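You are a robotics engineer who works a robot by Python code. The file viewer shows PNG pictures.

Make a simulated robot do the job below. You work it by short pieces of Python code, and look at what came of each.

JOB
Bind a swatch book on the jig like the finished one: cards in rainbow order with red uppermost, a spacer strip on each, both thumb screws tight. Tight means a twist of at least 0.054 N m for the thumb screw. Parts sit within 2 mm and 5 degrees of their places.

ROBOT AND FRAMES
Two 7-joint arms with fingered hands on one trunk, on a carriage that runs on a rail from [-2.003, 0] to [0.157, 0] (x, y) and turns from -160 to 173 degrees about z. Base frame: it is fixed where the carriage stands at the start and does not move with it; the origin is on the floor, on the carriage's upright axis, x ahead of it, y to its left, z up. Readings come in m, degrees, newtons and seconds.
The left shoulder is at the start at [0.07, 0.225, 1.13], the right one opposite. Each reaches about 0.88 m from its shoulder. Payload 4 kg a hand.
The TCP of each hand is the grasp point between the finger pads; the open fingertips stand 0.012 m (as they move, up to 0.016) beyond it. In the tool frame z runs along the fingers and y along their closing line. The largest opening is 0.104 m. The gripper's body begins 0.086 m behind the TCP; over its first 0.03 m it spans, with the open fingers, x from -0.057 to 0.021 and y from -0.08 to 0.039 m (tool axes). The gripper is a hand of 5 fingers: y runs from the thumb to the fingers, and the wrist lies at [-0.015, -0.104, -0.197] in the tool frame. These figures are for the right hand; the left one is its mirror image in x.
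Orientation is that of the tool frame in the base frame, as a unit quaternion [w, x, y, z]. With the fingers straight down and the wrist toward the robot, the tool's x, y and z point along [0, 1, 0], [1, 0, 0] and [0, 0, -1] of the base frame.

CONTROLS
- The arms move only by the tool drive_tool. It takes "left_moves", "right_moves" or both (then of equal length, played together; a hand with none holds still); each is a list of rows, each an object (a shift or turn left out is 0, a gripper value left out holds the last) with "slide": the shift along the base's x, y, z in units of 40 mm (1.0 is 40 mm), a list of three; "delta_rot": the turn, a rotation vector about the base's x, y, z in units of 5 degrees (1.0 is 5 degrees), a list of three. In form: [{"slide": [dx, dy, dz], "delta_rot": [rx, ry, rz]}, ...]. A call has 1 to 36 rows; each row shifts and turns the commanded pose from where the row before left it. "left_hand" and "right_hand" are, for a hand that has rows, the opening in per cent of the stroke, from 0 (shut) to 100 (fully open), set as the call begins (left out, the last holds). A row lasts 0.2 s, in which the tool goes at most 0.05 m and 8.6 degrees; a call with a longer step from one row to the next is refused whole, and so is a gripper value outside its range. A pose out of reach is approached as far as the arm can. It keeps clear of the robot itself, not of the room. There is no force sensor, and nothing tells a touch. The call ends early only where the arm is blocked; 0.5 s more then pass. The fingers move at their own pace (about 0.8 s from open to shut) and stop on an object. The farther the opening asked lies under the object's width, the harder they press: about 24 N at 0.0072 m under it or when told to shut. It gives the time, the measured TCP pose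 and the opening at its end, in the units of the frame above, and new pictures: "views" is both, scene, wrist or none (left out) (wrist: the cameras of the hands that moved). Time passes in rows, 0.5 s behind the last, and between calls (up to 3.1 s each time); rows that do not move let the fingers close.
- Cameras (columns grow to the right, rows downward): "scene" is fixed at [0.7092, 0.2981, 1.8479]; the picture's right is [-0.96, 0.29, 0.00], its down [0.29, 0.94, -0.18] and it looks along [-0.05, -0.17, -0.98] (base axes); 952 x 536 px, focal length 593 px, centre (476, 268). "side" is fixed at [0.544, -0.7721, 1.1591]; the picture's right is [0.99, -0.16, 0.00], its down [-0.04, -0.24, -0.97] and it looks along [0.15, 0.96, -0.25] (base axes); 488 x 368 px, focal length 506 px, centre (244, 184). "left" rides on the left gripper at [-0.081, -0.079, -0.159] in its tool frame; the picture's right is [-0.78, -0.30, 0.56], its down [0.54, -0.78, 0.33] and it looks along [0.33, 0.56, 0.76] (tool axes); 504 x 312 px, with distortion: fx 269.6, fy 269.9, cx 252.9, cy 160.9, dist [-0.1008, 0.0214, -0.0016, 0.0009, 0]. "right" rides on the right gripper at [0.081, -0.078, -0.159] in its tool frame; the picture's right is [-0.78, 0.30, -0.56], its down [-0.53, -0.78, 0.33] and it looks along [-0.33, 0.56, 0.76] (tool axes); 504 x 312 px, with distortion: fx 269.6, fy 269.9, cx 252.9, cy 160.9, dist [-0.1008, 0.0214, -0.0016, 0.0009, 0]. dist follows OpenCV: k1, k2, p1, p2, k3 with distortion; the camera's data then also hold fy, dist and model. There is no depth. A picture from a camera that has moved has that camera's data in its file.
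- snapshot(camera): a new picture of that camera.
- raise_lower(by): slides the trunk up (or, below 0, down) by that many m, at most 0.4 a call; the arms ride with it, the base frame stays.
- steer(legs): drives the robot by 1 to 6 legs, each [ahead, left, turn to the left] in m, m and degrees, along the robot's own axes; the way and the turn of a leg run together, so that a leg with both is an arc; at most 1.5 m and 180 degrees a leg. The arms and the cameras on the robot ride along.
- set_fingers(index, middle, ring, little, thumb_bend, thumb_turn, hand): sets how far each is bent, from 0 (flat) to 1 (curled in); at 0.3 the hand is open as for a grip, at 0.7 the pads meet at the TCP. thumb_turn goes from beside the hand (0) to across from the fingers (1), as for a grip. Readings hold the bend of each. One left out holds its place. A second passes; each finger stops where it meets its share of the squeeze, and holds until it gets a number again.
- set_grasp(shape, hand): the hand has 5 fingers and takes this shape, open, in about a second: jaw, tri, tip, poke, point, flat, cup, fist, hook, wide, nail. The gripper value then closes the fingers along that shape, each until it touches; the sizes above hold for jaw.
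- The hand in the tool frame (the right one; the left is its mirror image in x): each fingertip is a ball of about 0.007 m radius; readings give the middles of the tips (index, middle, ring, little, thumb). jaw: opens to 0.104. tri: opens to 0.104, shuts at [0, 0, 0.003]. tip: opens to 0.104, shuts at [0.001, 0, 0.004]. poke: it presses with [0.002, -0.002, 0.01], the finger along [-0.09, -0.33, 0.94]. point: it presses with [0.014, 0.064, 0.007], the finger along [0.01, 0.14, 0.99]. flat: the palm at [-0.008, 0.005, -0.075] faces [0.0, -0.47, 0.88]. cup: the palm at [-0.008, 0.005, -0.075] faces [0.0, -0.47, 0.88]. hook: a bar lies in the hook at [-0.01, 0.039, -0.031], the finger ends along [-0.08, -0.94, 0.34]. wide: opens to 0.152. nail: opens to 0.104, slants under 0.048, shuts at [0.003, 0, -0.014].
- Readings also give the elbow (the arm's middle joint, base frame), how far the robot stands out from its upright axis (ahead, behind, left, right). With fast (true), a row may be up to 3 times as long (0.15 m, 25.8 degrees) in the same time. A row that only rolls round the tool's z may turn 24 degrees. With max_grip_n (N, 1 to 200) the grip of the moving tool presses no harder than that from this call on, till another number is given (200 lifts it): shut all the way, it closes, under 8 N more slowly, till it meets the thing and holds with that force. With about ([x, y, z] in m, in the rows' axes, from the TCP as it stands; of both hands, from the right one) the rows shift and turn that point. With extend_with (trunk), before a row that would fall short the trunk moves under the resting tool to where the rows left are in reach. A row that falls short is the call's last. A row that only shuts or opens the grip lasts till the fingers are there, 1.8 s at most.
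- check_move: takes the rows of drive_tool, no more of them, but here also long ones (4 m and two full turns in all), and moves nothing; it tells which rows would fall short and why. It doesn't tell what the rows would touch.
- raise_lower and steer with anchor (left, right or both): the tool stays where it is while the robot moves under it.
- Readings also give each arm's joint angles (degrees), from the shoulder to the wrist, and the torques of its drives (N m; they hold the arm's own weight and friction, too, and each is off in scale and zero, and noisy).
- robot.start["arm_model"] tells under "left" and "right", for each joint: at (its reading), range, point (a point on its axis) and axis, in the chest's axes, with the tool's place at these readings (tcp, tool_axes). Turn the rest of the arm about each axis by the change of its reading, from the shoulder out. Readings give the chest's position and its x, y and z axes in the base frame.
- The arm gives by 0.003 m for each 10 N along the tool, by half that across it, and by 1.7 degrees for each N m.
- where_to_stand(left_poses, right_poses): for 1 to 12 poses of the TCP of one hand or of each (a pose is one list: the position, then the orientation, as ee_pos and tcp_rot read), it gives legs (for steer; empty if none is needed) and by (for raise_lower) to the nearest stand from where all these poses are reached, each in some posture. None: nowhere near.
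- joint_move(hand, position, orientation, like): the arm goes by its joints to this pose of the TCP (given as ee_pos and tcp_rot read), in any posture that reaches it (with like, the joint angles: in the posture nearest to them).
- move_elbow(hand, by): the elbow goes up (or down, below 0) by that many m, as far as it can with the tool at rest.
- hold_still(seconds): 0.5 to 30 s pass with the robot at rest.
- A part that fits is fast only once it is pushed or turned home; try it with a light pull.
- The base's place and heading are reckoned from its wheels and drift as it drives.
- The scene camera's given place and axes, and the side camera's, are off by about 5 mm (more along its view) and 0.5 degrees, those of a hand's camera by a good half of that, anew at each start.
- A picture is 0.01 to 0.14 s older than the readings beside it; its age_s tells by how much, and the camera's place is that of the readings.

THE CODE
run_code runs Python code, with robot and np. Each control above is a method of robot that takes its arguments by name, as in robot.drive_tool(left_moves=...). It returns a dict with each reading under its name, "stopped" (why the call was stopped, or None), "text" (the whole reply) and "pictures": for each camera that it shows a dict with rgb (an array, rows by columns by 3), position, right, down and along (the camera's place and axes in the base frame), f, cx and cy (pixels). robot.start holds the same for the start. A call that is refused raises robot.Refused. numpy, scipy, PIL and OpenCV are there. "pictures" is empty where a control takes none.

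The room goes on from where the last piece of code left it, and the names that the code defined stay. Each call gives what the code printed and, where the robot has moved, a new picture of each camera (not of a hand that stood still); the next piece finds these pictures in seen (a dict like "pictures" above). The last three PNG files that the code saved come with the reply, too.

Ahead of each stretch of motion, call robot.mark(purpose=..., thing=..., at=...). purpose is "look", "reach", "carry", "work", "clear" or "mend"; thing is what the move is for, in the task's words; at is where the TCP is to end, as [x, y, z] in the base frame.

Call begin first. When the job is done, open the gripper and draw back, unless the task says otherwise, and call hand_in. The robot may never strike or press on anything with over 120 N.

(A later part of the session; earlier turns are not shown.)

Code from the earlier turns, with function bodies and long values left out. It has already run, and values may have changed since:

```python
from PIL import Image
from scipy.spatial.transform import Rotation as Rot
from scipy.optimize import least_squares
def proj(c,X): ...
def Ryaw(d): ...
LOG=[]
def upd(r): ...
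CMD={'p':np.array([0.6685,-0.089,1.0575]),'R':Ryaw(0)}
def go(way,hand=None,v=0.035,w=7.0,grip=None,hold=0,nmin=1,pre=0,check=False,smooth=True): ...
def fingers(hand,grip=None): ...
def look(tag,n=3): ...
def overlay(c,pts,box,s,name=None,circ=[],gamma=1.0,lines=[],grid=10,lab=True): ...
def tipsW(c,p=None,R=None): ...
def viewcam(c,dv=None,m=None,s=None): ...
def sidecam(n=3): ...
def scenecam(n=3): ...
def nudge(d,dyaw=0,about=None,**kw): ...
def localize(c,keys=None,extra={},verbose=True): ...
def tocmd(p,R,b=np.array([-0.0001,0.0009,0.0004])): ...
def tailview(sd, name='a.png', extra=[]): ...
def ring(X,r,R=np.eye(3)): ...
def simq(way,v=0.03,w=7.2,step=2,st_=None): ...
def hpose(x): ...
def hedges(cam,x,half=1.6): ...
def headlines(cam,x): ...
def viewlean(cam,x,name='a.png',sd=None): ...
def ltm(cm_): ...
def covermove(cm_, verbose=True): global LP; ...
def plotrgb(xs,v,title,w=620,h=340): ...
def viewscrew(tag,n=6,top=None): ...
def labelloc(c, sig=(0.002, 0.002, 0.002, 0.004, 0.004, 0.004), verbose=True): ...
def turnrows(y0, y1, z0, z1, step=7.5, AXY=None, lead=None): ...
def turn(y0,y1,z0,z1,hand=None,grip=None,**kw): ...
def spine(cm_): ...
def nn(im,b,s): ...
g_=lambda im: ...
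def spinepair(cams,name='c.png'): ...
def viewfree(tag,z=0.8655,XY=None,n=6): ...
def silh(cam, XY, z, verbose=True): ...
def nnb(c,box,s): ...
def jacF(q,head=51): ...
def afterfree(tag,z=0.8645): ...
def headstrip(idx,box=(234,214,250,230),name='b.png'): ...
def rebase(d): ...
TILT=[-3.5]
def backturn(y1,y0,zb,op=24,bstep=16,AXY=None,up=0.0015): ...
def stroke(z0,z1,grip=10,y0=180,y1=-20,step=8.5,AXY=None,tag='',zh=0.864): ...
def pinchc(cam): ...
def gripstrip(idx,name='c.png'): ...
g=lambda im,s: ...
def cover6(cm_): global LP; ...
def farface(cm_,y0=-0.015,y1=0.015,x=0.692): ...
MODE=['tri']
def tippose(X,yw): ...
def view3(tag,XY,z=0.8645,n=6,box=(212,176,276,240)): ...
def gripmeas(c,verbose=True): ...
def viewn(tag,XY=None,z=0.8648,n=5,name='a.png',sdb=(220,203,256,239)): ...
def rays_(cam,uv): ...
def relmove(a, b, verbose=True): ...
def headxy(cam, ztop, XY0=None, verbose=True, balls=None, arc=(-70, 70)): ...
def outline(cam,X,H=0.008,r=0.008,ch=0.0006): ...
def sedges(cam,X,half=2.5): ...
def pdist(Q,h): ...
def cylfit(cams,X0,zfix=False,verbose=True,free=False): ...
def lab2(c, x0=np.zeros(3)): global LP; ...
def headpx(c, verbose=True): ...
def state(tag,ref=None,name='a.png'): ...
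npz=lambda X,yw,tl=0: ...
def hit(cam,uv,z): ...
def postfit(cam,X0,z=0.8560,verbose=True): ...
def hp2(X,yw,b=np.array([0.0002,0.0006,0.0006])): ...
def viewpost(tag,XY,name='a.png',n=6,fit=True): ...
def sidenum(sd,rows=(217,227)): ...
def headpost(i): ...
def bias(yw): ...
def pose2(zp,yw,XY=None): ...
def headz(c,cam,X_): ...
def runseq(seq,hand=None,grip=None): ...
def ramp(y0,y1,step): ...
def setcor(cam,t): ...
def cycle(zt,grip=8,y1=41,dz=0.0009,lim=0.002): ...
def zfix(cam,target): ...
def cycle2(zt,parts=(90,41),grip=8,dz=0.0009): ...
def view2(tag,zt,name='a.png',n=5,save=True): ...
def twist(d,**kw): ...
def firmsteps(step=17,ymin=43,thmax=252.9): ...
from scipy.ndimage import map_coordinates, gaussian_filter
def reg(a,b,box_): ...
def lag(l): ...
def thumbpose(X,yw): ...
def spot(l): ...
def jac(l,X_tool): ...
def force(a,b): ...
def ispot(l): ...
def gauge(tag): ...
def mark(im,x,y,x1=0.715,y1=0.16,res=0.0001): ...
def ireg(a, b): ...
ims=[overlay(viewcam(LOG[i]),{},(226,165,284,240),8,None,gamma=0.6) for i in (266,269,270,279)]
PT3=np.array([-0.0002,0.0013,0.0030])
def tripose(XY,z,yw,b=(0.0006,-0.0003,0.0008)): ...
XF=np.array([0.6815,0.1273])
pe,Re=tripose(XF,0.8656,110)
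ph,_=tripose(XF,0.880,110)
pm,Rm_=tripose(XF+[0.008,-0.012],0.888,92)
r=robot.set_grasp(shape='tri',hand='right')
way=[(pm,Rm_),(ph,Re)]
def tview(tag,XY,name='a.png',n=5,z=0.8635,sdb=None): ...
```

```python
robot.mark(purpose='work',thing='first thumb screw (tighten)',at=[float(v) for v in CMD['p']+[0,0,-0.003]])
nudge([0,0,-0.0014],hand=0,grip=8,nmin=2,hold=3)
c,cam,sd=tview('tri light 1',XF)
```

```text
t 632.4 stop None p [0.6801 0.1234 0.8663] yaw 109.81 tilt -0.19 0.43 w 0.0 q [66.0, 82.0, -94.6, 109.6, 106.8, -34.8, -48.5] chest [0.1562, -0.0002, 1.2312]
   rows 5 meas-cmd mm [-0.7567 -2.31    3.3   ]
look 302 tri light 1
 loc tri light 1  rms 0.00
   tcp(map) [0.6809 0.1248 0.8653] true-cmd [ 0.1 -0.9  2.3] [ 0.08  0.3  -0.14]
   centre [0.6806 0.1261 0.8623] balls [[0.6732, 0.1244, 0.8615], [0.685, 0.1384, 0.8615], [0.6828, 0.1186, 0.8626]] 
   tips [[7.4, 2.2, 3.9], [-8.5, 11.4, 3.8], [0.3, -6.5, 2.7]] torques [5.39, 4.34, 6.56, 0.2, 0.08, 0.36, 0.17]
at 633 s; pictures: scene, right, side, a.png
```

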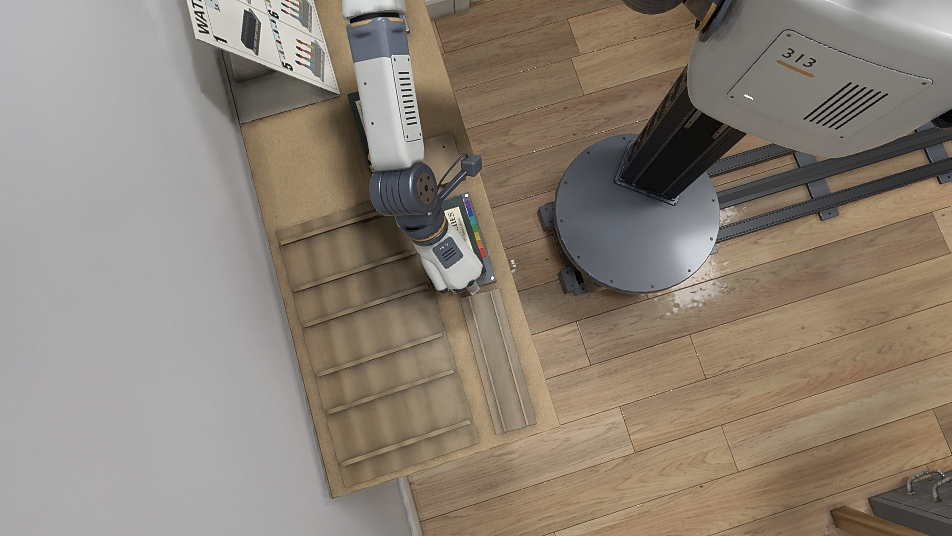

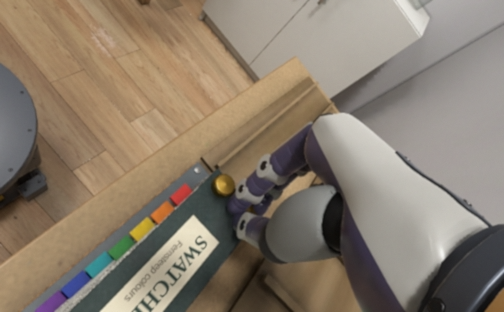

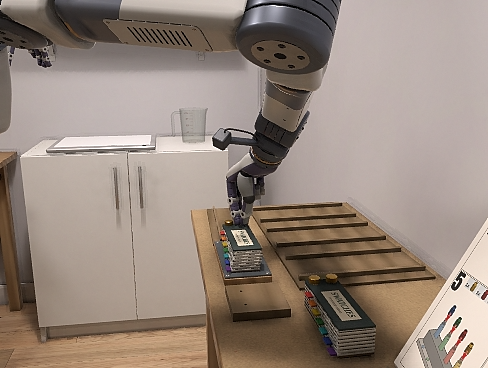

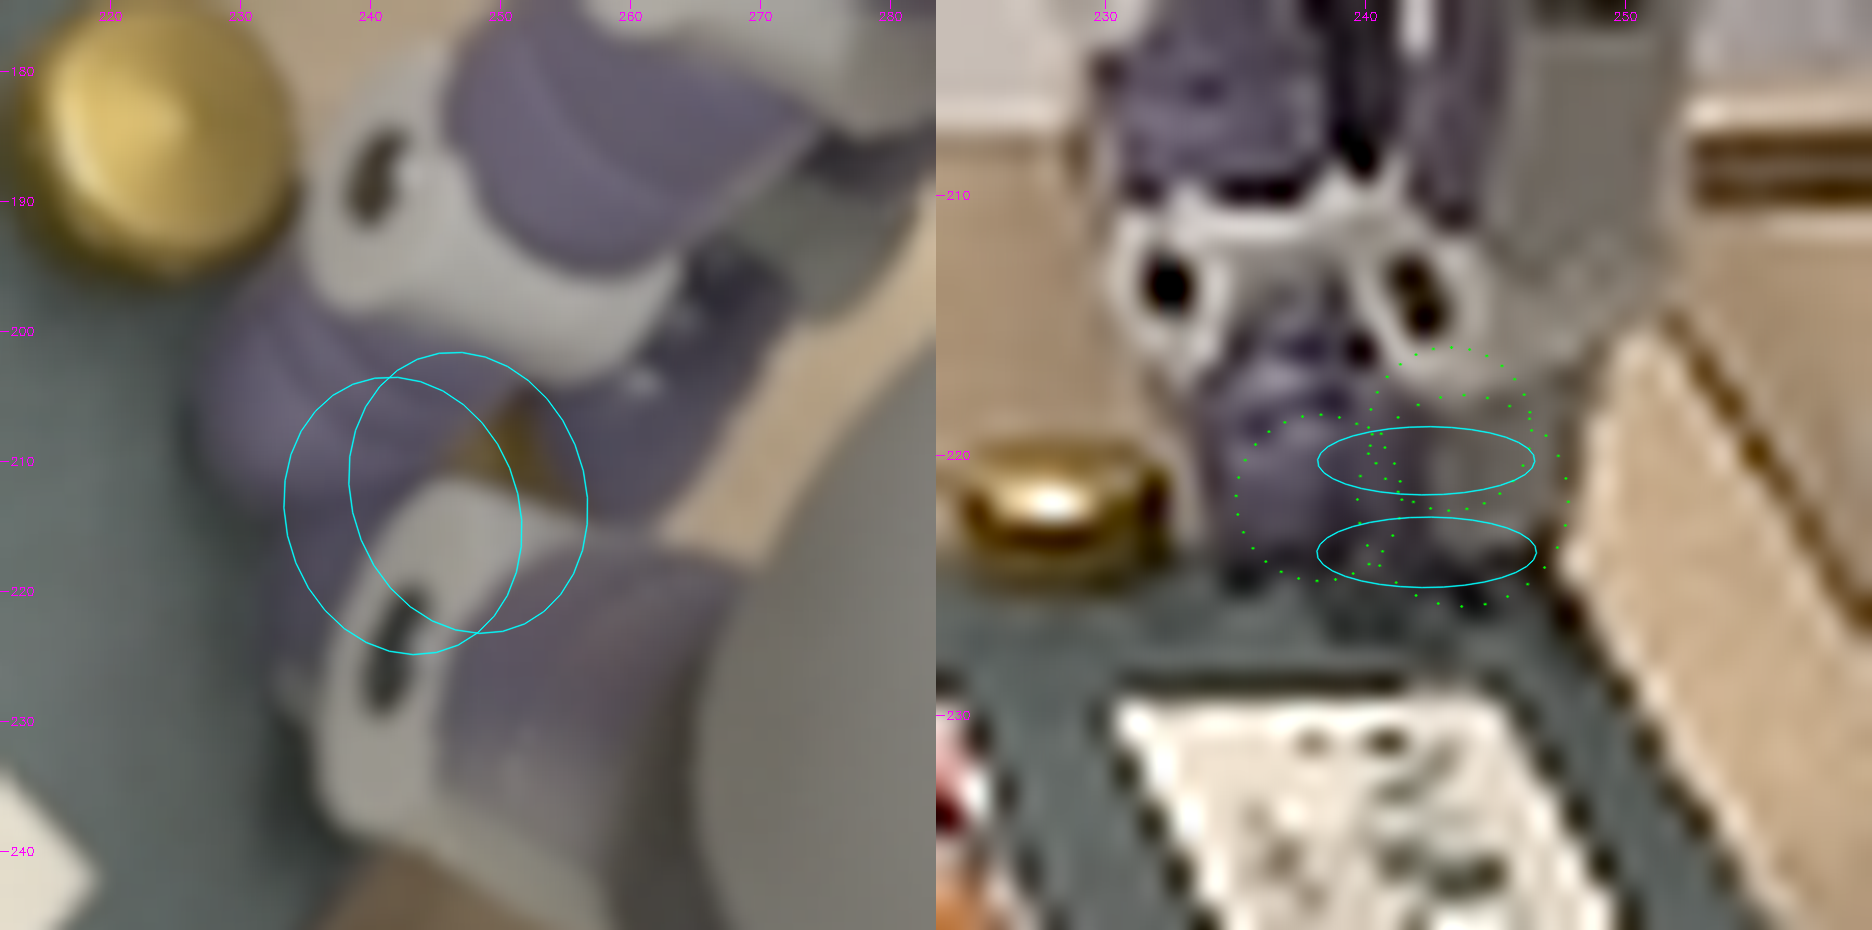

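```python
c=look('tri light 1 b',n=16); cam=localize(c); sd=sidecam(20); sc=scenecam(16)
a=overlay(cam,{},(215,170,285,240),13,None,gamma=0.5,grid=10); b=overlay(sd,{},(222,203,258,239),26,None,gamma=0.5); Image.fromarray(np.hstack([a[:910],b[:910]])).save('a.png')
a=overlay(sc,{},(435,245,505,305),13,None,gamma=0.6,lines=[ring(np.array([0.6551,0.1269,0.8635]),0.008),ring(np.array([0.6813,0.1272,0.8635]),0.008)]); b=overlay(sd,{},(212,210,268,280),11,None,gamma=0.7); Image.fromarray(np.hstack([a[:770],b[:770]])).save('b.png')
print(c['r']['right_bend'],c['r']['right_fingertips']); covermove(cam); cover6(cam)
```

```text
look 303 tri light 1 b
 loc tri light 1 b  rms 0.00
   tcp(map) [0.6813 0.125  0.8654] true-cmd [ 0.5 -0.8  2.4] [ 0.08  0.29 -0.15]
[0.71, 0.67, 0.99, 0.99, 0.7, 1.0] [[0.0074, 0.0022, 0.0039], [-0.0085, 0.0114, 0.0038], [-0.0251, -0.0068, -0.0609], [-0.0361, -0.008, -0.0661], [0.0003, -0.0065, 0.0027]]
   cover moved [-0.74  0.95] yaw 0.70 n 5703 cost/n 0.16
   cover [-0.91  0.75  0.62] [-0.09  0.23  0.71] cost 0.140
at 633 s; pictures: a.png, b.png
```

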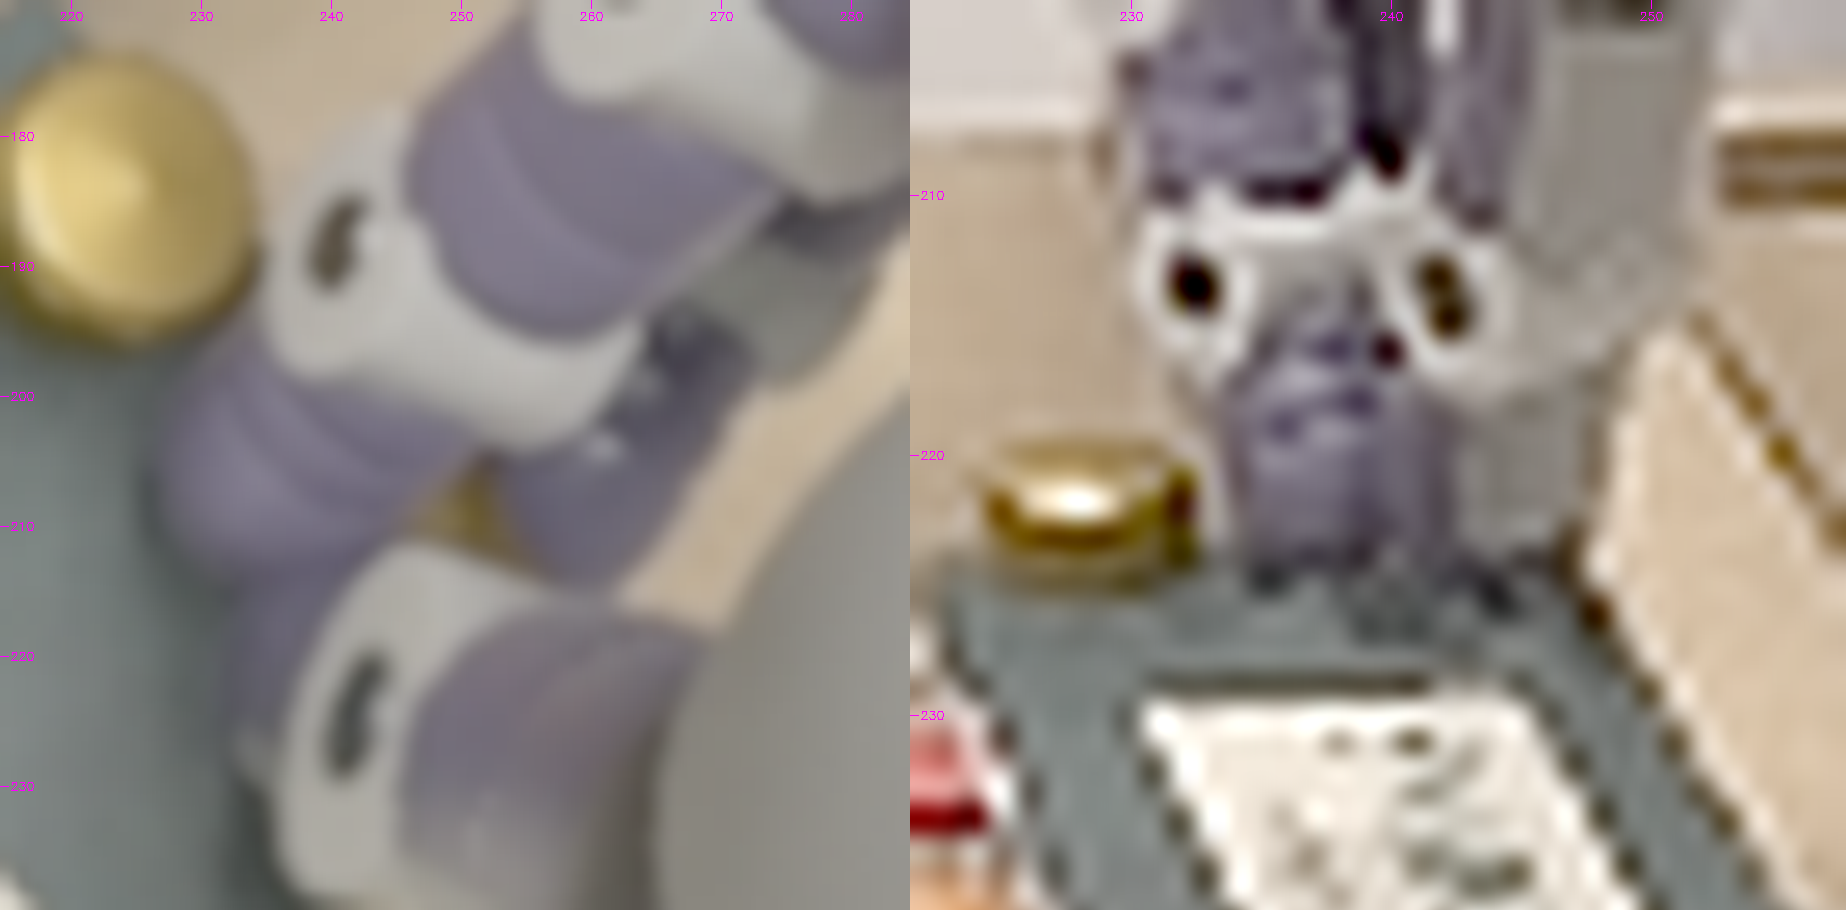

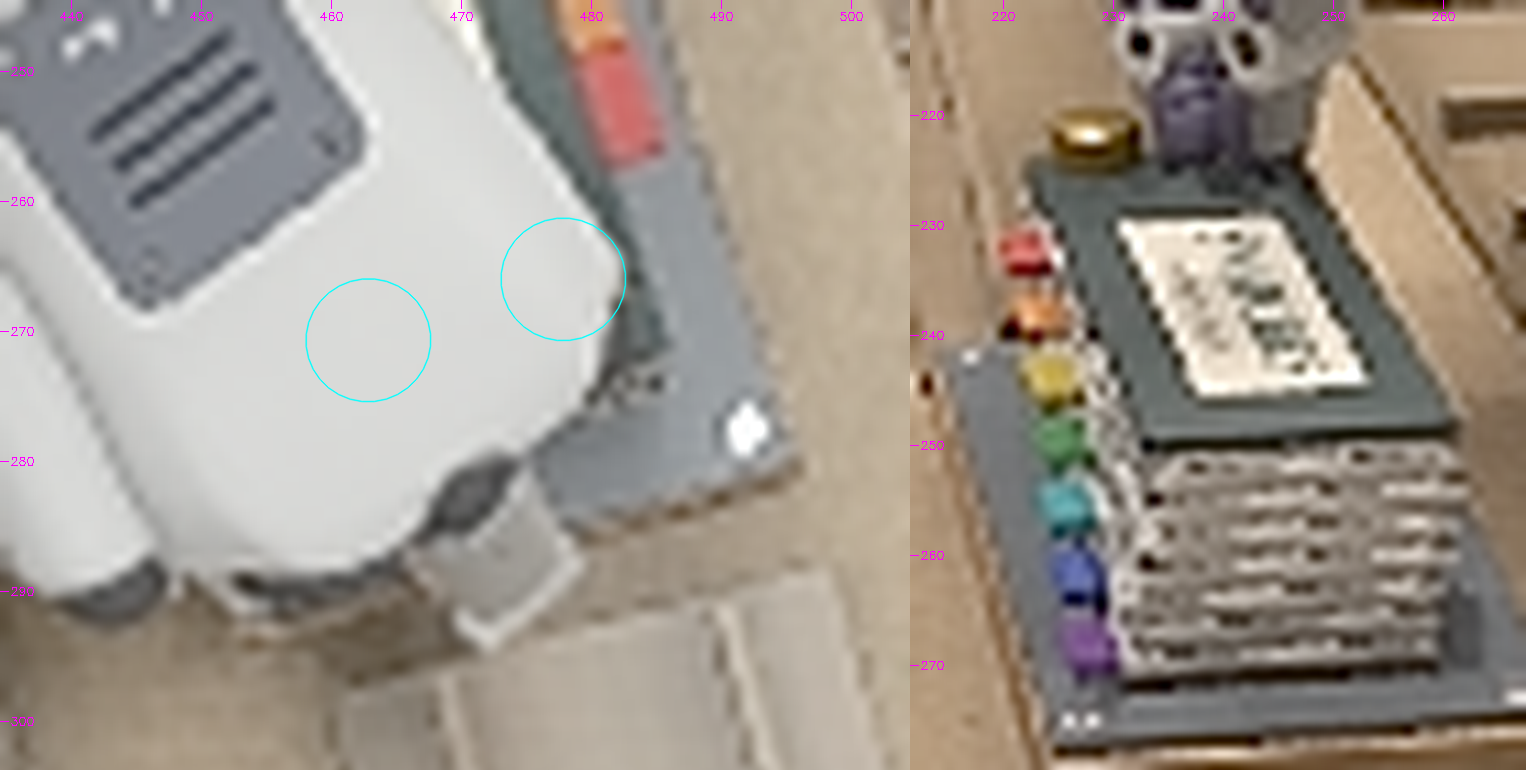

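```python
robot.mark(purpose='mend',thing='first thumb screw (open the grip)',at=[float(v) for v in CMD['p']])
fingers(19,8)
c,cam,sd=tview('tri reopened 1',XF); covermove(cam); tailview(sd,'b.png')
```

```text
t 633.8 stop None p [0.6806 0.1229 0.8663] yaw 109.81 tilt 0.05 0.36 w 0.0234 q [66.1, 81.9, -94.6, 109.6, 106.6, -35.0, -48.2] chest [0.1562, -0.0004, 1.2312]
   tips [[0.0076, 0.019, 0.0036], [-0.0097, 0.0197, 0.0036], [-0.0247, -0.0067, -0.0577], [-0.0372, -0.0081, -0.0626], [0.0, -0.0138, 0.0024]] [0.61, 0.61, 0.96, 0.97, 0.63, 1.0]
look 304 tri reopened 1
 loc tri reopened 1  rms 0.00
   tcp(map) [0.6817 0.1246 0.865 ] true-cmd [ 0.8 -1.1  2. ] [-0.1   0.23 -0.14]
   centre [0.6814 0.1259 0.862 ] balls [[0.668, 0.1398, 0.8615], [0.6841, 0.1464, 0.8614], [0.6863, 0.1116, 0.8626]] 
   tips [[7.6, 19.0, 3.6], [-9.7, 19.7, 3.6], [0.0, -13.8, 2.4]] torques [5.86, 4.32, 6.69, 0.43, 0.07, 0.26, 0.07]
   cover moved [-0.9   0.65] yaw 0.82 n 5770 cost/n 0.15
at 634 s; pictures: scene, right, side, a.png, b.png
```

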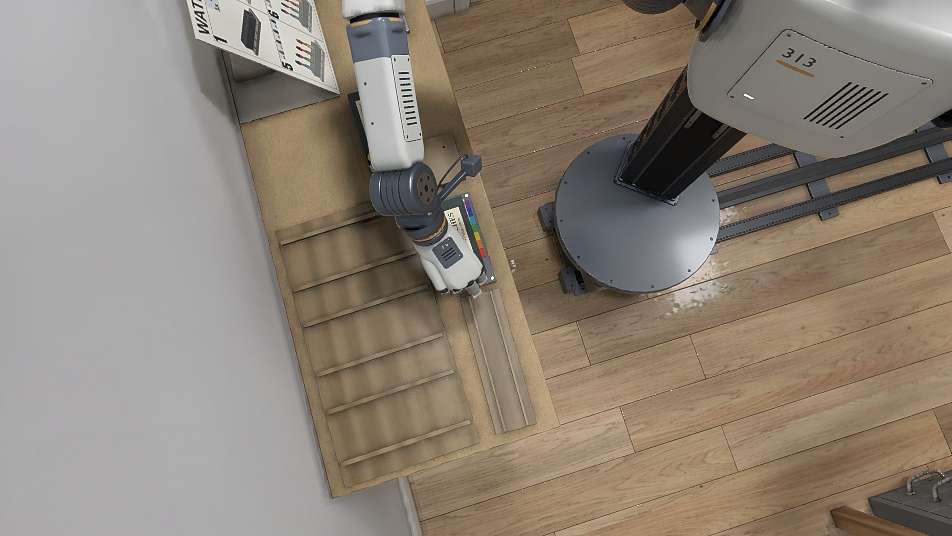

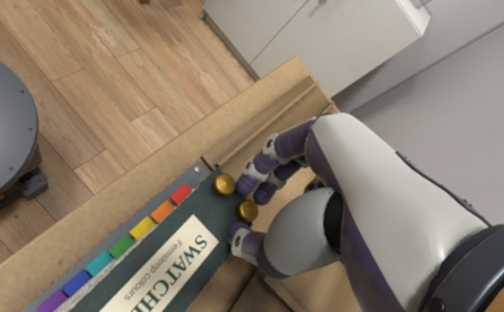

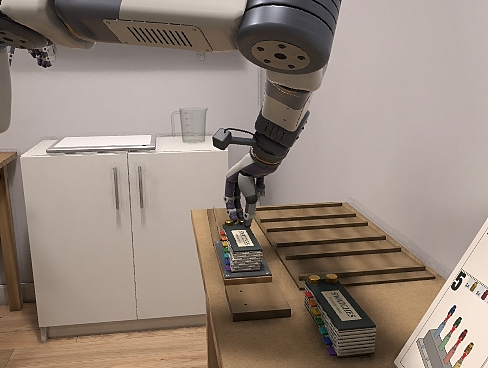

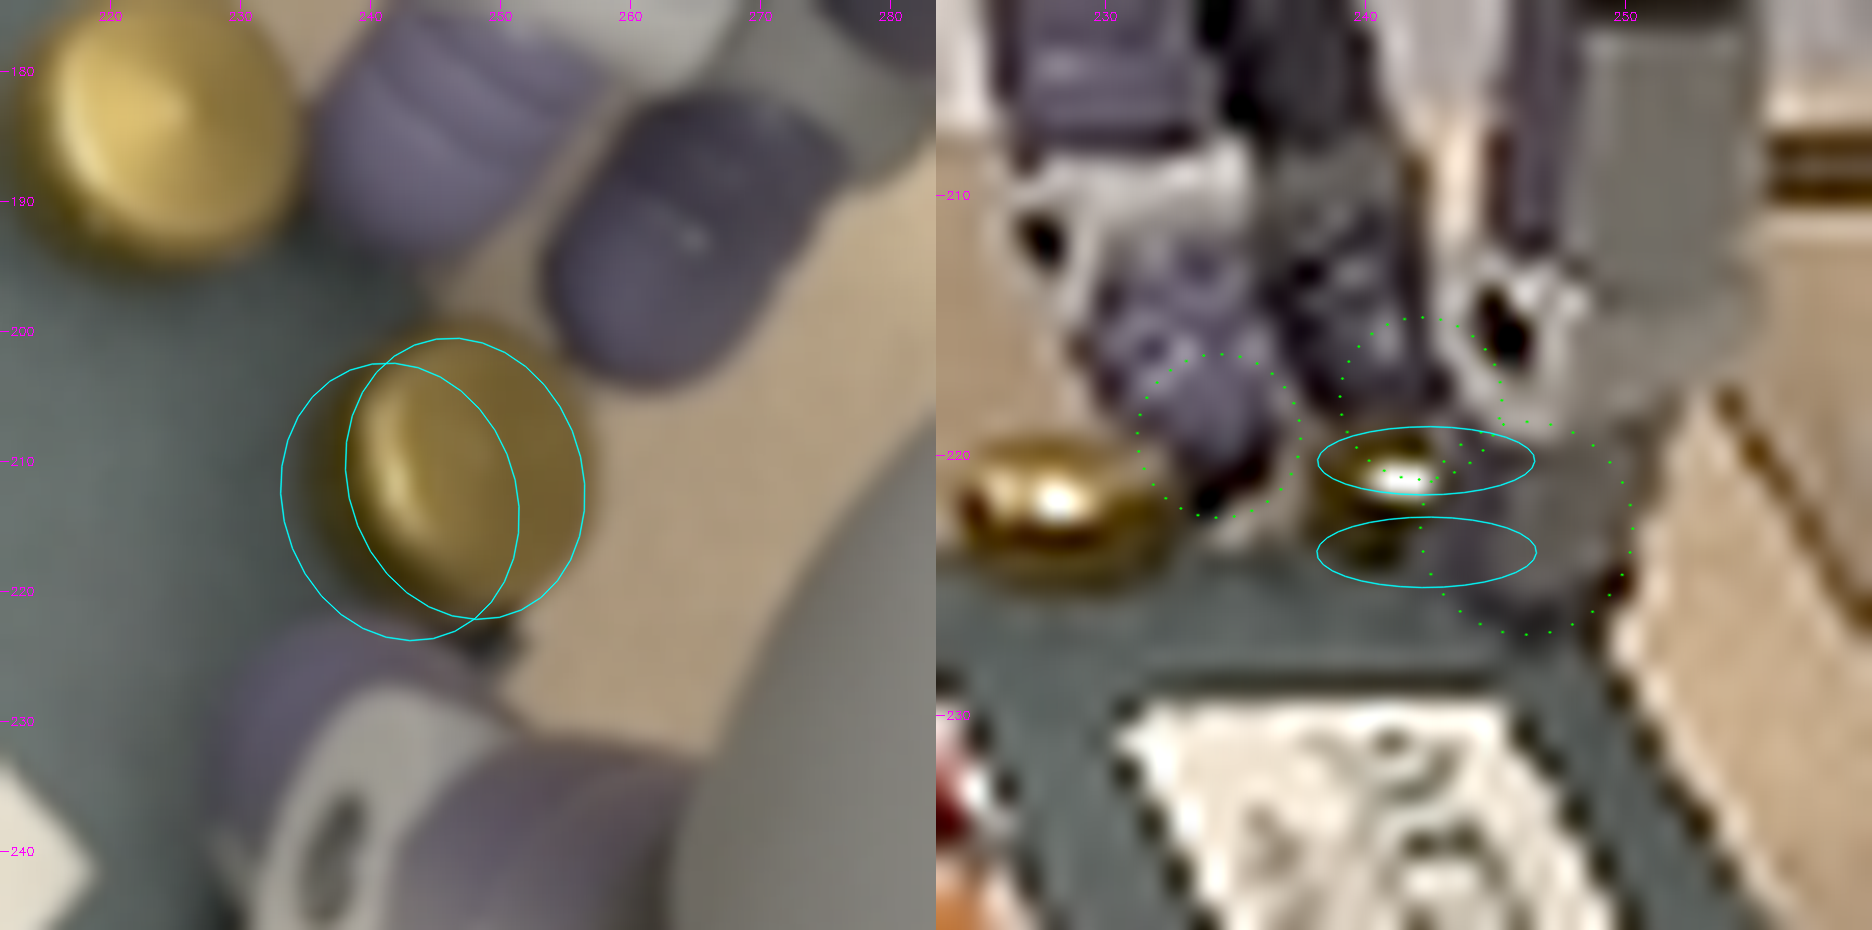

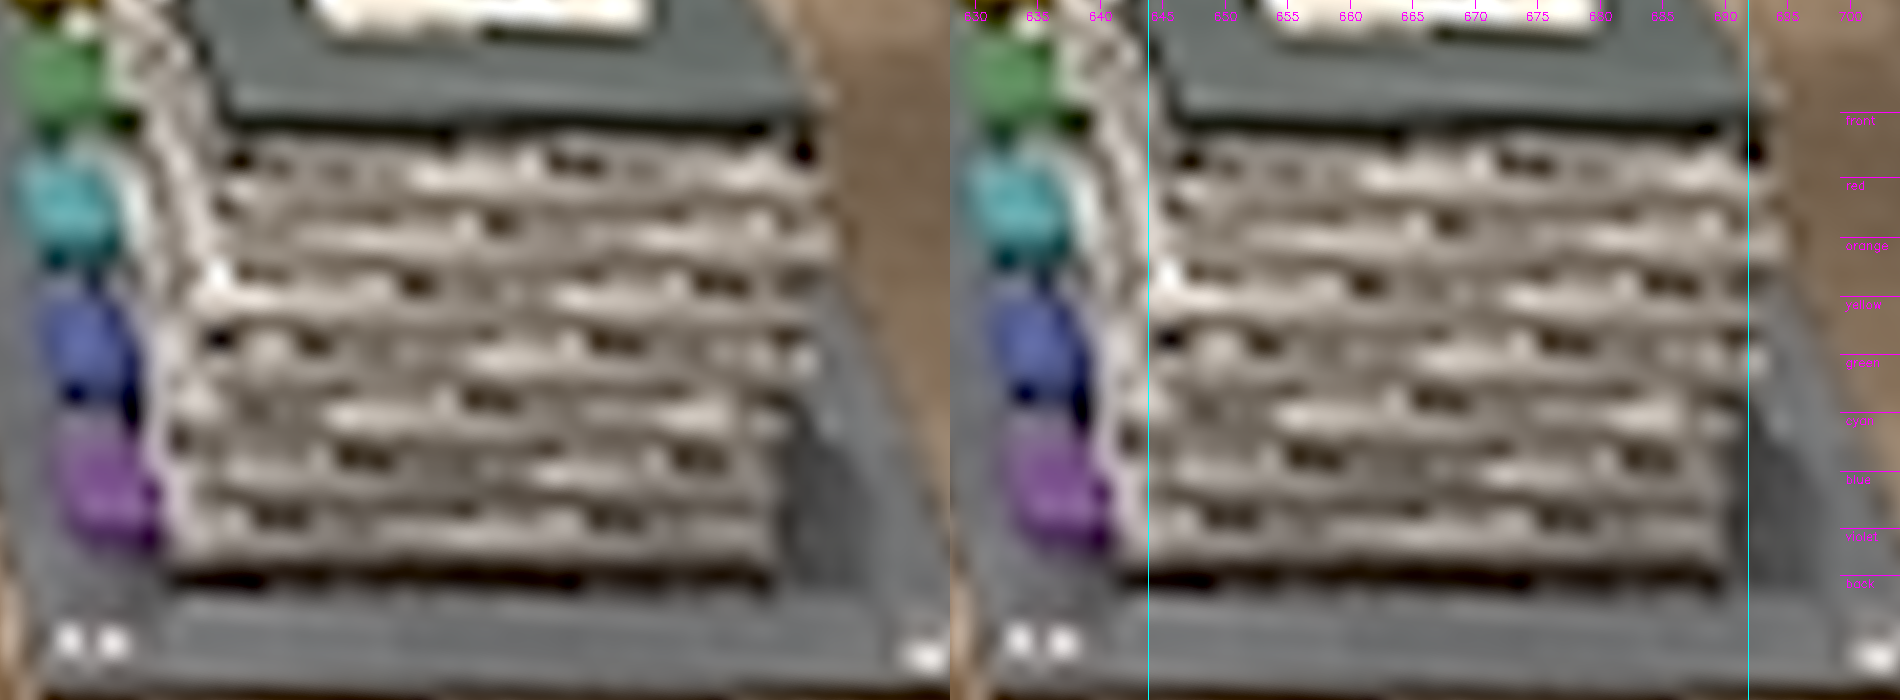

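```python
for i in list(range(136,150))+list(range(200,216)):
    l=LOG[i]; r_=l['r']; tips=np.round(1000*np.array(r_['right_fingertips']),1); kk=viewcam(l); T=np.array(tipsW(l,kk['tp'],kk['tR']))
    print(i,l['tag'].ljust(20),r_['right_shape'],r_['right_width'],tips[[0,4]].tolist(),'z',np.round(T[[0,4],2],4))
```

```text
136 hover scr1           tip 0.0541 [[0.5, 33.5, 3.0], [0.6, -34.7, 3.1]] z [0.8386 0.8383]
137 at scr1              tip 0.0214 [[0.2, 17.6, 4.0], [0.0, -19.4, 2.1]] z [0.8229 0.8247]
138 scr1 gripped         tip 0.0107 [[1.2, 10.7, 3.5], [0.5, -14.0, 2.9]] z [0.8223 0.8228]
139 scr1 up 5            tip 0.009 [[2.4, 5.8, 3.1], [1.2, -10.1, 1.8]] z [0.8286 0.8299]
140 scr1 tipped          tip 0.009 [[2.4, 5.8, 3.1], [1.2, -10.1, 1.8]] z [0.8286 0.8299]
141 scr1 let go          tip 0.0339 [[0.1, 23.8, 3.5], [-0.4, -24.8, 2.9]] z [0.8279 0.8284]
142 nail over scr1       nail 0.0263 [[1.5, 20.0, -14.6], [2.3, -21.1, -15.4]] z [0.8289 0.8296]
143 nails on block       nail 0.0263 [[1.5, 20.0, -14.6], [2.3, -21.1, -15.4]] z [0.8217 0.8224]
144 scr1 nail gripped    nail 0.0148 [[2.6, 13.4, -13.2], [2.3, -15.7, -14.9]] z [0.82   0.8216]
145 scr1 up 4            nail 0.011 [[2.4, 12.0, -12.4], [3.3, -14.7, -14.9]] z [0.8234 0.8258]
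146 scr1 up 17           nail 0.0109 [[2.4, 12.0, -12.4], [3.3, -14.7, -14.9]] z [0.8359 0.8383]
147 scr1 near post       nail 0.0104 [[2.4, 12.0, -12.4], [2.9, -15.5, -15.5]] z [0.8745 0.8775]
148 scr1 over post       nail 0.0104 [[2.4, 12.0, -12.4], [2.9, -15.5, -15.5]] z [0.8667 0.8696]
149 scr1 entered         nail 0.0104 [[2.4, 12.0, -12.4], [2.9, -15.5, -15.5]] z [0.8639 0.867 ]
200 hover scr2           nail 0.026 [[1.8, 19.6, -14.2], [3.8, -21.7, -15.6]] z [0.8342 0.8356]
201 at scr2              nail 0.026 [[1.8, 19.6, -14.2], [3.8, -21.7, -15.6]] z [0.8215 0.8229]
202 scr2 gripped         nail 0.0122 [[3.7, 12.0, -14.0], [3.4, -15.1, -14.8]] z [0.8203 0.8211]
203 scr2 up 17           nail 0.0114 [[3.7, 12.0, -14.0], [3.4, -15.1, -14.8]] z [0.8383 0.8391]
204 scr2 near post       nail 0.0114 [[3.7, 12.0, -14.0], [3.4, -15.1, -14.8]] z [0.877  0.8777]
205 scr2 over post       nail 0.0114 [[3.7, 12.0, -14.0], [3.4, -15.1, -14.8]] z [0.8708 0.8714]
206 scr2 entered         nail 0.0119 [[3.7, 12.0, -14.0], [2.8, -13.6, -16.7]] z [0.866  0.8686]
207 scr2 shifted         nail 0.0119 [[2.8, 12.8, -13.9], [2.8, -13.6, -16.7]] z [0.866  0.8686]
208 scr2 lifted          nail 0.0113 [[2.8, 12.8, -13.9], [3.8, -14.3, -14.2]] z [0.8764 0.8766]
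209 scr2 over post b     nail 0.0113 [[2.8, 12.8, -13.9], [3.8, -14.3, -14.2]] z [0.8703 0.8705]
210 scr2 try 2           nail 0.0111 [[2.8, 12.8, -13.9], [2.5, -15.1, -13.7]] z [0.8674 0.8671]
211 scr2 over post c     nail 0.0108 [[2.8, 12.8, -13.9], [2.5, -15.1, -13.7]] z [0.8701 0.8698]
212 scr2 try 3           nail 0.0107 [[2.5, 10.5, -14.0], [3.6, -15.2, -14.7]] z [0.8674 0.868 ]
213 scr2 free 140        nail 0.0216 [[3.3, 18.2, -13.6], [1.8, -18.4, -13.6]] z [0.864  0.8626]
214 scr2 grip 1          nail 0.0112 [[3.1, 12.1, -13.2], [3.2, -14.4, -14.8]] z [0.8634 0.8641]
215 scr2 s1 90           nail 0.0112 [[3.1, 12.1, -13.2], [2.5, -13.5, -15.4]] z [0.8631 0.8644]
at 634 s; pictures: none, as the robot has not moved
```

```python
for i in range(0,136):
    l=LOG[i]
    if 'r' not in l: continue
    r_=l['r']; tips=1000*np.array(r_['right_fingertips']); print(i,l['tag'][:22].ljust(22),r_['right_shape'],r_['right_width'],'d %.1f'%np.linalg.norm(tips[0]-tips[4]),end=' | ' if i%2==0 else '\n')
ims=[]
for i in (160,161,162,165):
    ims.append(overlay(LOG[i]['sd'],{},(224,206,262,230),24,None,gamma=0.6))
Image.fromarray(np.vstack([np.hstack(ims[:2]),np.hstack(ims[2:])])).save('a.png')
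```

```text
0 start                  jaw 0.1034 d 117.1 | 1 after steer            jaw 0.1035 d 117.1
2 over postA             tip 0.0241 d 40.7 | 3 at postA               tip 0.0241 d 40.7
4 postA pinched          tip 0.0 d 14.3 | 5 postA over pocket      tip 0.0 d 15.3
6 postA at rim           tip 0.0 d 15.3 | 7 postA down             tip 0.0 d 13.9
8 postA released         tip 0.0236 d 38.4 | 9 over postB             tip 0.0238 d 38.4
10 at postB               tip 0.0238 d 38.4 | 11 postB pinched          tip 0.0019 d 14.8
12 postB over pocket      tip 0.0004 d 14.8 | 13 postB at rim           tip 0.0003 d 14.7
14 postB at rim 2         tip 0.0003 d 14.9 | 15 postB down             tip 0.0003 d 14.9
16 postB released         tip 0.0207 d 36.8 | 17 leaving jig            tip 0.0203 d 36.8
18 after turn             tri 0.1002 d 116.6 | 19 at back                tri 0.0597 d 74.8
20 back gripped           tri 0.0427 d 59.5 | 21 back over posts        tri 0.0428 d 59.5
22 back near posts        tri 0.0428 d 59.5 | 23 back on tips           tri 0.0428 d 59.5
24 back low               tri 0.0322 d 43.0 | 25 back released          tri 0.0587 d 75.6
26 mend 1                 tip 0.1039 d 117.8 | 27 mend pre               tip 0.0218 d 34.9
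28 mend at                tip 0.0218 d 34.9 | 29 mend pinched           tip 0.0025 d 9.1
30 mend far pre           tip 0.0148 d 28.1 | 31 mend far at            tip 0.0148 d 28.1
32 mend far pinched       tip 0.0 d 7.0 | 33 mend back off          tip 0.0 d 10.6
34 mend spine view        tip 0.0126 d 29.1 | 35 mend far pre2          tip 0.0126 d 29.1
36 mend far at2           tip 0.0093 d 18.4 | 37 mend settle            tip 0.0152 d 31.4
38 mend nudge pre         tip 0.0055 d 19.3 | 39 mend nudged            tip 0.0056 d 19.3
40 at violet              tri 0.0621 d 77.0 | 41 violet pre             tri 0.0587 d 75.2
42 violet gripped         tri 0.0443 d 60.2 | 43 violet card over posts tri 0.0324 d 49.3
44 violet check           tri 0.0324 d 49.3 | 45 violet levelled        tri 0.0324 d 49.3
46 violet on tips         tri 0.0324 d 49.3 | 47 violet entered         tri 0.0331 d 49.3
48 violet low             tri 0.0332 d 49.3 | 49 violet placed, over s0 nail 0.0926 d 114.6
50 hover s0               nail 0.0332 d 46.8 | 51 hover s1               nail 0.0505 d 65.7
52 at s1                  nail 0.0548 d 70.6 | 53 s1 gripped             nail 0.042 d 58.2
54 s1 over posts          nail 0.0421 d 58.5 | 55 s1 near tips           nail 0.0421 d 58.5
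56 s1 entered             nail 0.0421 d 58.5 | 57 spacer 1 placed        nail 0.0523 d 66.9
58 hover blue             nail 0.0523 d 66.9 | 59 at blue                nail 0.0523 d 66.9
60 blue gripped           nail 0.0421 d 56.9 | 61 blue over posts        nail 0.0421 d 56.6
62 blue entered           nail 0.0417 d 56.6 | 63 at s2                  nail 0.0541 d 69.8
64 s2 gripped             nail 0.0417 d 56.2 | 65 s2 above posts         nail 0.0412 d 57.4
66 s2 near tips           nail 0.0412 d 57.4 | 67 s2 entered             nail 0.0415 d 58.4
68 spacer strip placed    nail 0.0529 d 67.0 | 69 hover cyan             nail 0.0529 d 67.0
70 at cyan                nail 0.0529 d 67.0 | 71 cyan gripped           nail 0.0439 d 57.3
72 cyan over posts        nail 0.0433 d 57.6 | 73 cyan entered           nail 0.0433 d 57.6
74 cyan placed            nail 0.0541 d 69.5 | 75 at s3                  nail 0.0541 d 69.5
76 s3 gripped             nail 0.0423 d 58.3 | 77 s3 over posts          nail 0.0423 d 56.6
78 s3 entered             nail 0.0423 d 56.6 | 79 spacer strip placed    nail 0.0525 d 66.2
80 at green               nail 0.0525 d 66.2 | 81 green gripped          nail 0.043 d 57.2
82 green over posts       nail 0.043 d 58.4 | 83 green entered          nail 0.043 d 58.4
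84 green placed           nail 0.0539 d 69.8 | 85 at s4                  nail 0.0539 d 69.8
86 s4 gripped             nail 0.0419 d 56.9 | 87 s4 over posts          nail 0.0419 d 56.9
88 s4 entered             nail 0.0419 d 56.9 | 89 spacer strip placed    nail 0.0526 d 66.9
90 hover yellow           nail 0.0526 d 66.9 | 91 at yellow              nail 0.0526 d 66.9
92 yellow gripped         nail 0.0422 d 57.0 | 93 yellow over posts      nail 0.0415 d 57.0
94 yellow entered         nail 0.0415 d 57.2 | 95 yellow placed          nail 0.0476 d 62.3
96 at s5                  nail 0.0542 d 68.9 | 97 s5 gripped             nail 0.0416 d 57.6
98 s5 over posts          nail 0.0415 d 57.1 | 99 s5 entered             nail 0.0415 d 57.1
100 spacer strip placed    nail 0.0484 d 62.5 | 101 at orange              nail 0.0528 d 68.2
102 orange gripped         nail 0.0423 d 57.9 | 103 orange over posts      nail 0.0419 d 57.9
104 orange low             nail 0.0419 d 57.9 | 105 orange placed          nail 0.0483 d 62.7
106 at s6                  nail 0.0539 d 68.9 | 107 s6 gripped             nail 0.0421 d 56.7
108 s6 over posts          nail 0.042 d 57.6 | 109 s6 entered             nail 0.0416 d 57.0
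110 spacer strip placed    nail 0.048 d 61.4 | 111 at red                 nail 0.0529 d 67.6
112 red gripped            nail 0.0423 d 56.7 | 113 red over posts         nail 0.042 d 56.0
114 red low                nail 0.042 d 56.0 | 115 red placed             nail 0.0488 d 63.6
116 above s0               nail 0.0538 d 69.9 | 117 at s0                  nail 0.0538 d 69.9
118 s0 gripped             nail 0.0424 d 56.4 | 119 s0 drawn out           nail 0.0421 d 56.1
120 s0 over posts          nail 0.042 d 56.1 | 121 s0 entered             nail 0.042 d 56.1
122 s0 entered 2           nail 0.0411 d 55.7 | 123 s0 placed              nail 0.0483 d 63.8
124 hover front            nail 0.0535 d 66.9 | 125 at front               nail 0.0535 d 66.9
126 front gripped          nail 0.042 d 57.5 | 127 front lifted           nail 0.0418 d 56.8
128 front over posts       nail 0.0419 d 56.8 | 129 front entered          nail 0.0414 d 56.4
130 front placed           nail 0.0476 d 62.8 | 131 above tail             tip 0.0696 d 87.6
132 level 1                tip 0.0696 d 87.6 | 133 level 1 shut           tip 0.055 d 70.9
134 level 2                tip 0.055 d 70.9 | 135 level shut 2           tip 0.043 d 59.4
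at 634 s; pictures: a.png
```

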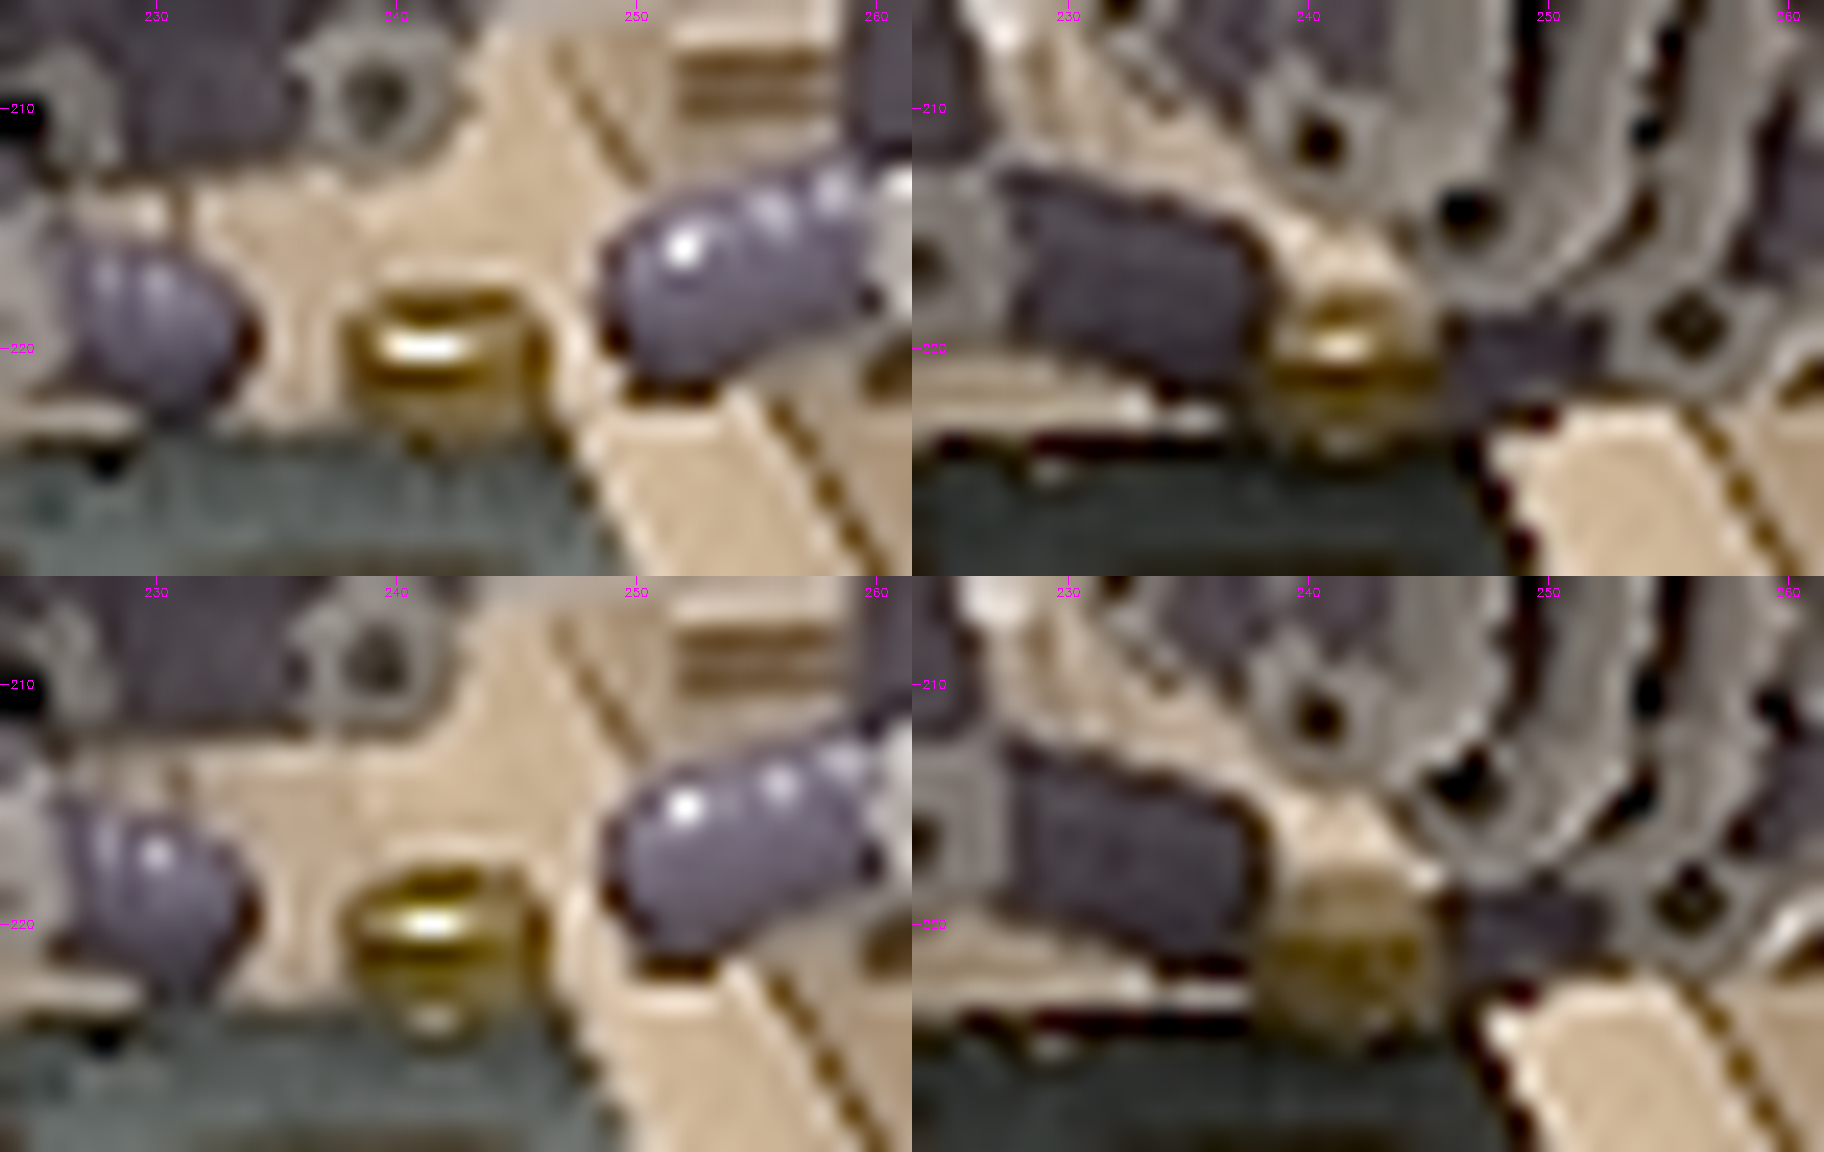

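```python
MODE[0]='nail'; TILT[0]=-2.0
def npose(XY,zp,yw,hx=0.0020,b=(0.0007,-0.0004,0.0011)):
    R=Ryaw(yw)@Rot.from_euler('x',TILT[0],degrees=True).as_matrix(); return tocmd(np.array([XY[0],XY[1],zp])-R@np.array([hx,-0.0009,-0.0143]),R,np.array(b))
pe,Re=npose(XF,0.8632,112)
robot.mark(purpose='mend',thing='first thumb screw (change to the nail pinch)',at=[float(v) for v in pe])
nudge([0,0.001,0.021],nmin=3)
r=robot.set_grasp(shape='nail',hand='right'); upd(r)
go([(pe+[0,0,0.02],Re),(pe,Re)],hand=21,grip=8,pre=4,v=0.008)
def nview(tag,XY,name='a.png',n=5,z=0.8637,ref=None):
    c=look(tag,n=n); cam=localize(c); sd=sidecam(8); c['sd']=sd
    X_,E_=cylfit([cam],[XY[0],XY[1],z],zfix=True,verbose=False); t=cam['tR'].T@(X_-cam['tp']); headpx(c); gripmeas(c)
    print('   pinch',np.round(pinchc(cam),4),'head',np.round(X_,4),'in tool',np.round(1000*t,2),'tips',np.round(1000*np.array(c['r']['right_fingertips']),1)[[0,4]].tolist(),'torques',c['r']['right_joint torques'])
    if ref is not None: print('   index',*ireg(ref,c))
    X=np.array([XY[0],XY[1],z]); LL=[ring(X-[0,0,0.0006],0.0079),ring(X-[0,0,0.0076],0.008)]; u=proj(sd,X)[0]
    a=overlay(cam,{},(222,178,284,240),15,None,gamma=0.65,lines=LL); b=overlay(sd,{},(int(u[0])-18,203,int(u[0])+18,239),26,None,gamma=0.7,lines=LL,lab=False); Image.fromarray(np.hstack([a[:930],b[:930]])).save(name)
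    return c,cam,sd,t
c,cam,sd,t=nview('s1 last open',XF)
```

```text
t 634.9 stop None p [0.6823 0.1255 0.8851] yaw 109.81 tilt -0.32 0.53 w 0.0205 q [67.4, 83.3, -93.1, 111.4, 106.2, -37.4, -46.4] chest [0.1563, -0.0006, 1.2322]
   rows 3 meas-cmd mm [ 1.4433 -1.21    1.1   ]
t 635.8 stop None p [0.6823 0.1256 0.885 ] yaw 109.81 tilt -0.32 0.53 w 0.0944 q [67.4, 83.3, -93.1, 111.4, 106.3, -37.4, -46.4] chest [0.1563, -0.0005, 1.2322]
t 639.8 stop None p [0.6827 0.1281 0.8495] yaw 111.78 tilt -2.31 0.49 w 0.022 q [65.0, 79.9, -96.8, 106.1, 113.9, -32.3, -58.0] chest [0.1562, 0.0002, 1.2348]
   rows 10 meas-cmd mm [ 0.5695 -1.6459  1.6599]
look 305 s1 last open
 loc s1 last open  rms 0.00
   tcp(map) [0.6827 0.1296 0.849 ] true-cmd [ 0.5 -0.1  1.2] [ 0.09  0.35 -0.16]
   head in tool [  1.61  -0.65 -15.5 ] 51
   index 262.66 thumb 246.68 head 254.60 (w 23.3)  twist -15.98  ecc -0.07
   pinch [0.6804 0.1271 0.8633] head [0.682  0.1284 0.8637] in tool [  1.14  -0.28 -14.68] tips [[2.9, 17.9, -14.6], [2.9, -19.5, -14.2]] torques [7.92, 5.18, 8.7, 0.88, 0.28, 0.23, 0.07]
at 640 s; pictures: scene, right, side, a.png
```

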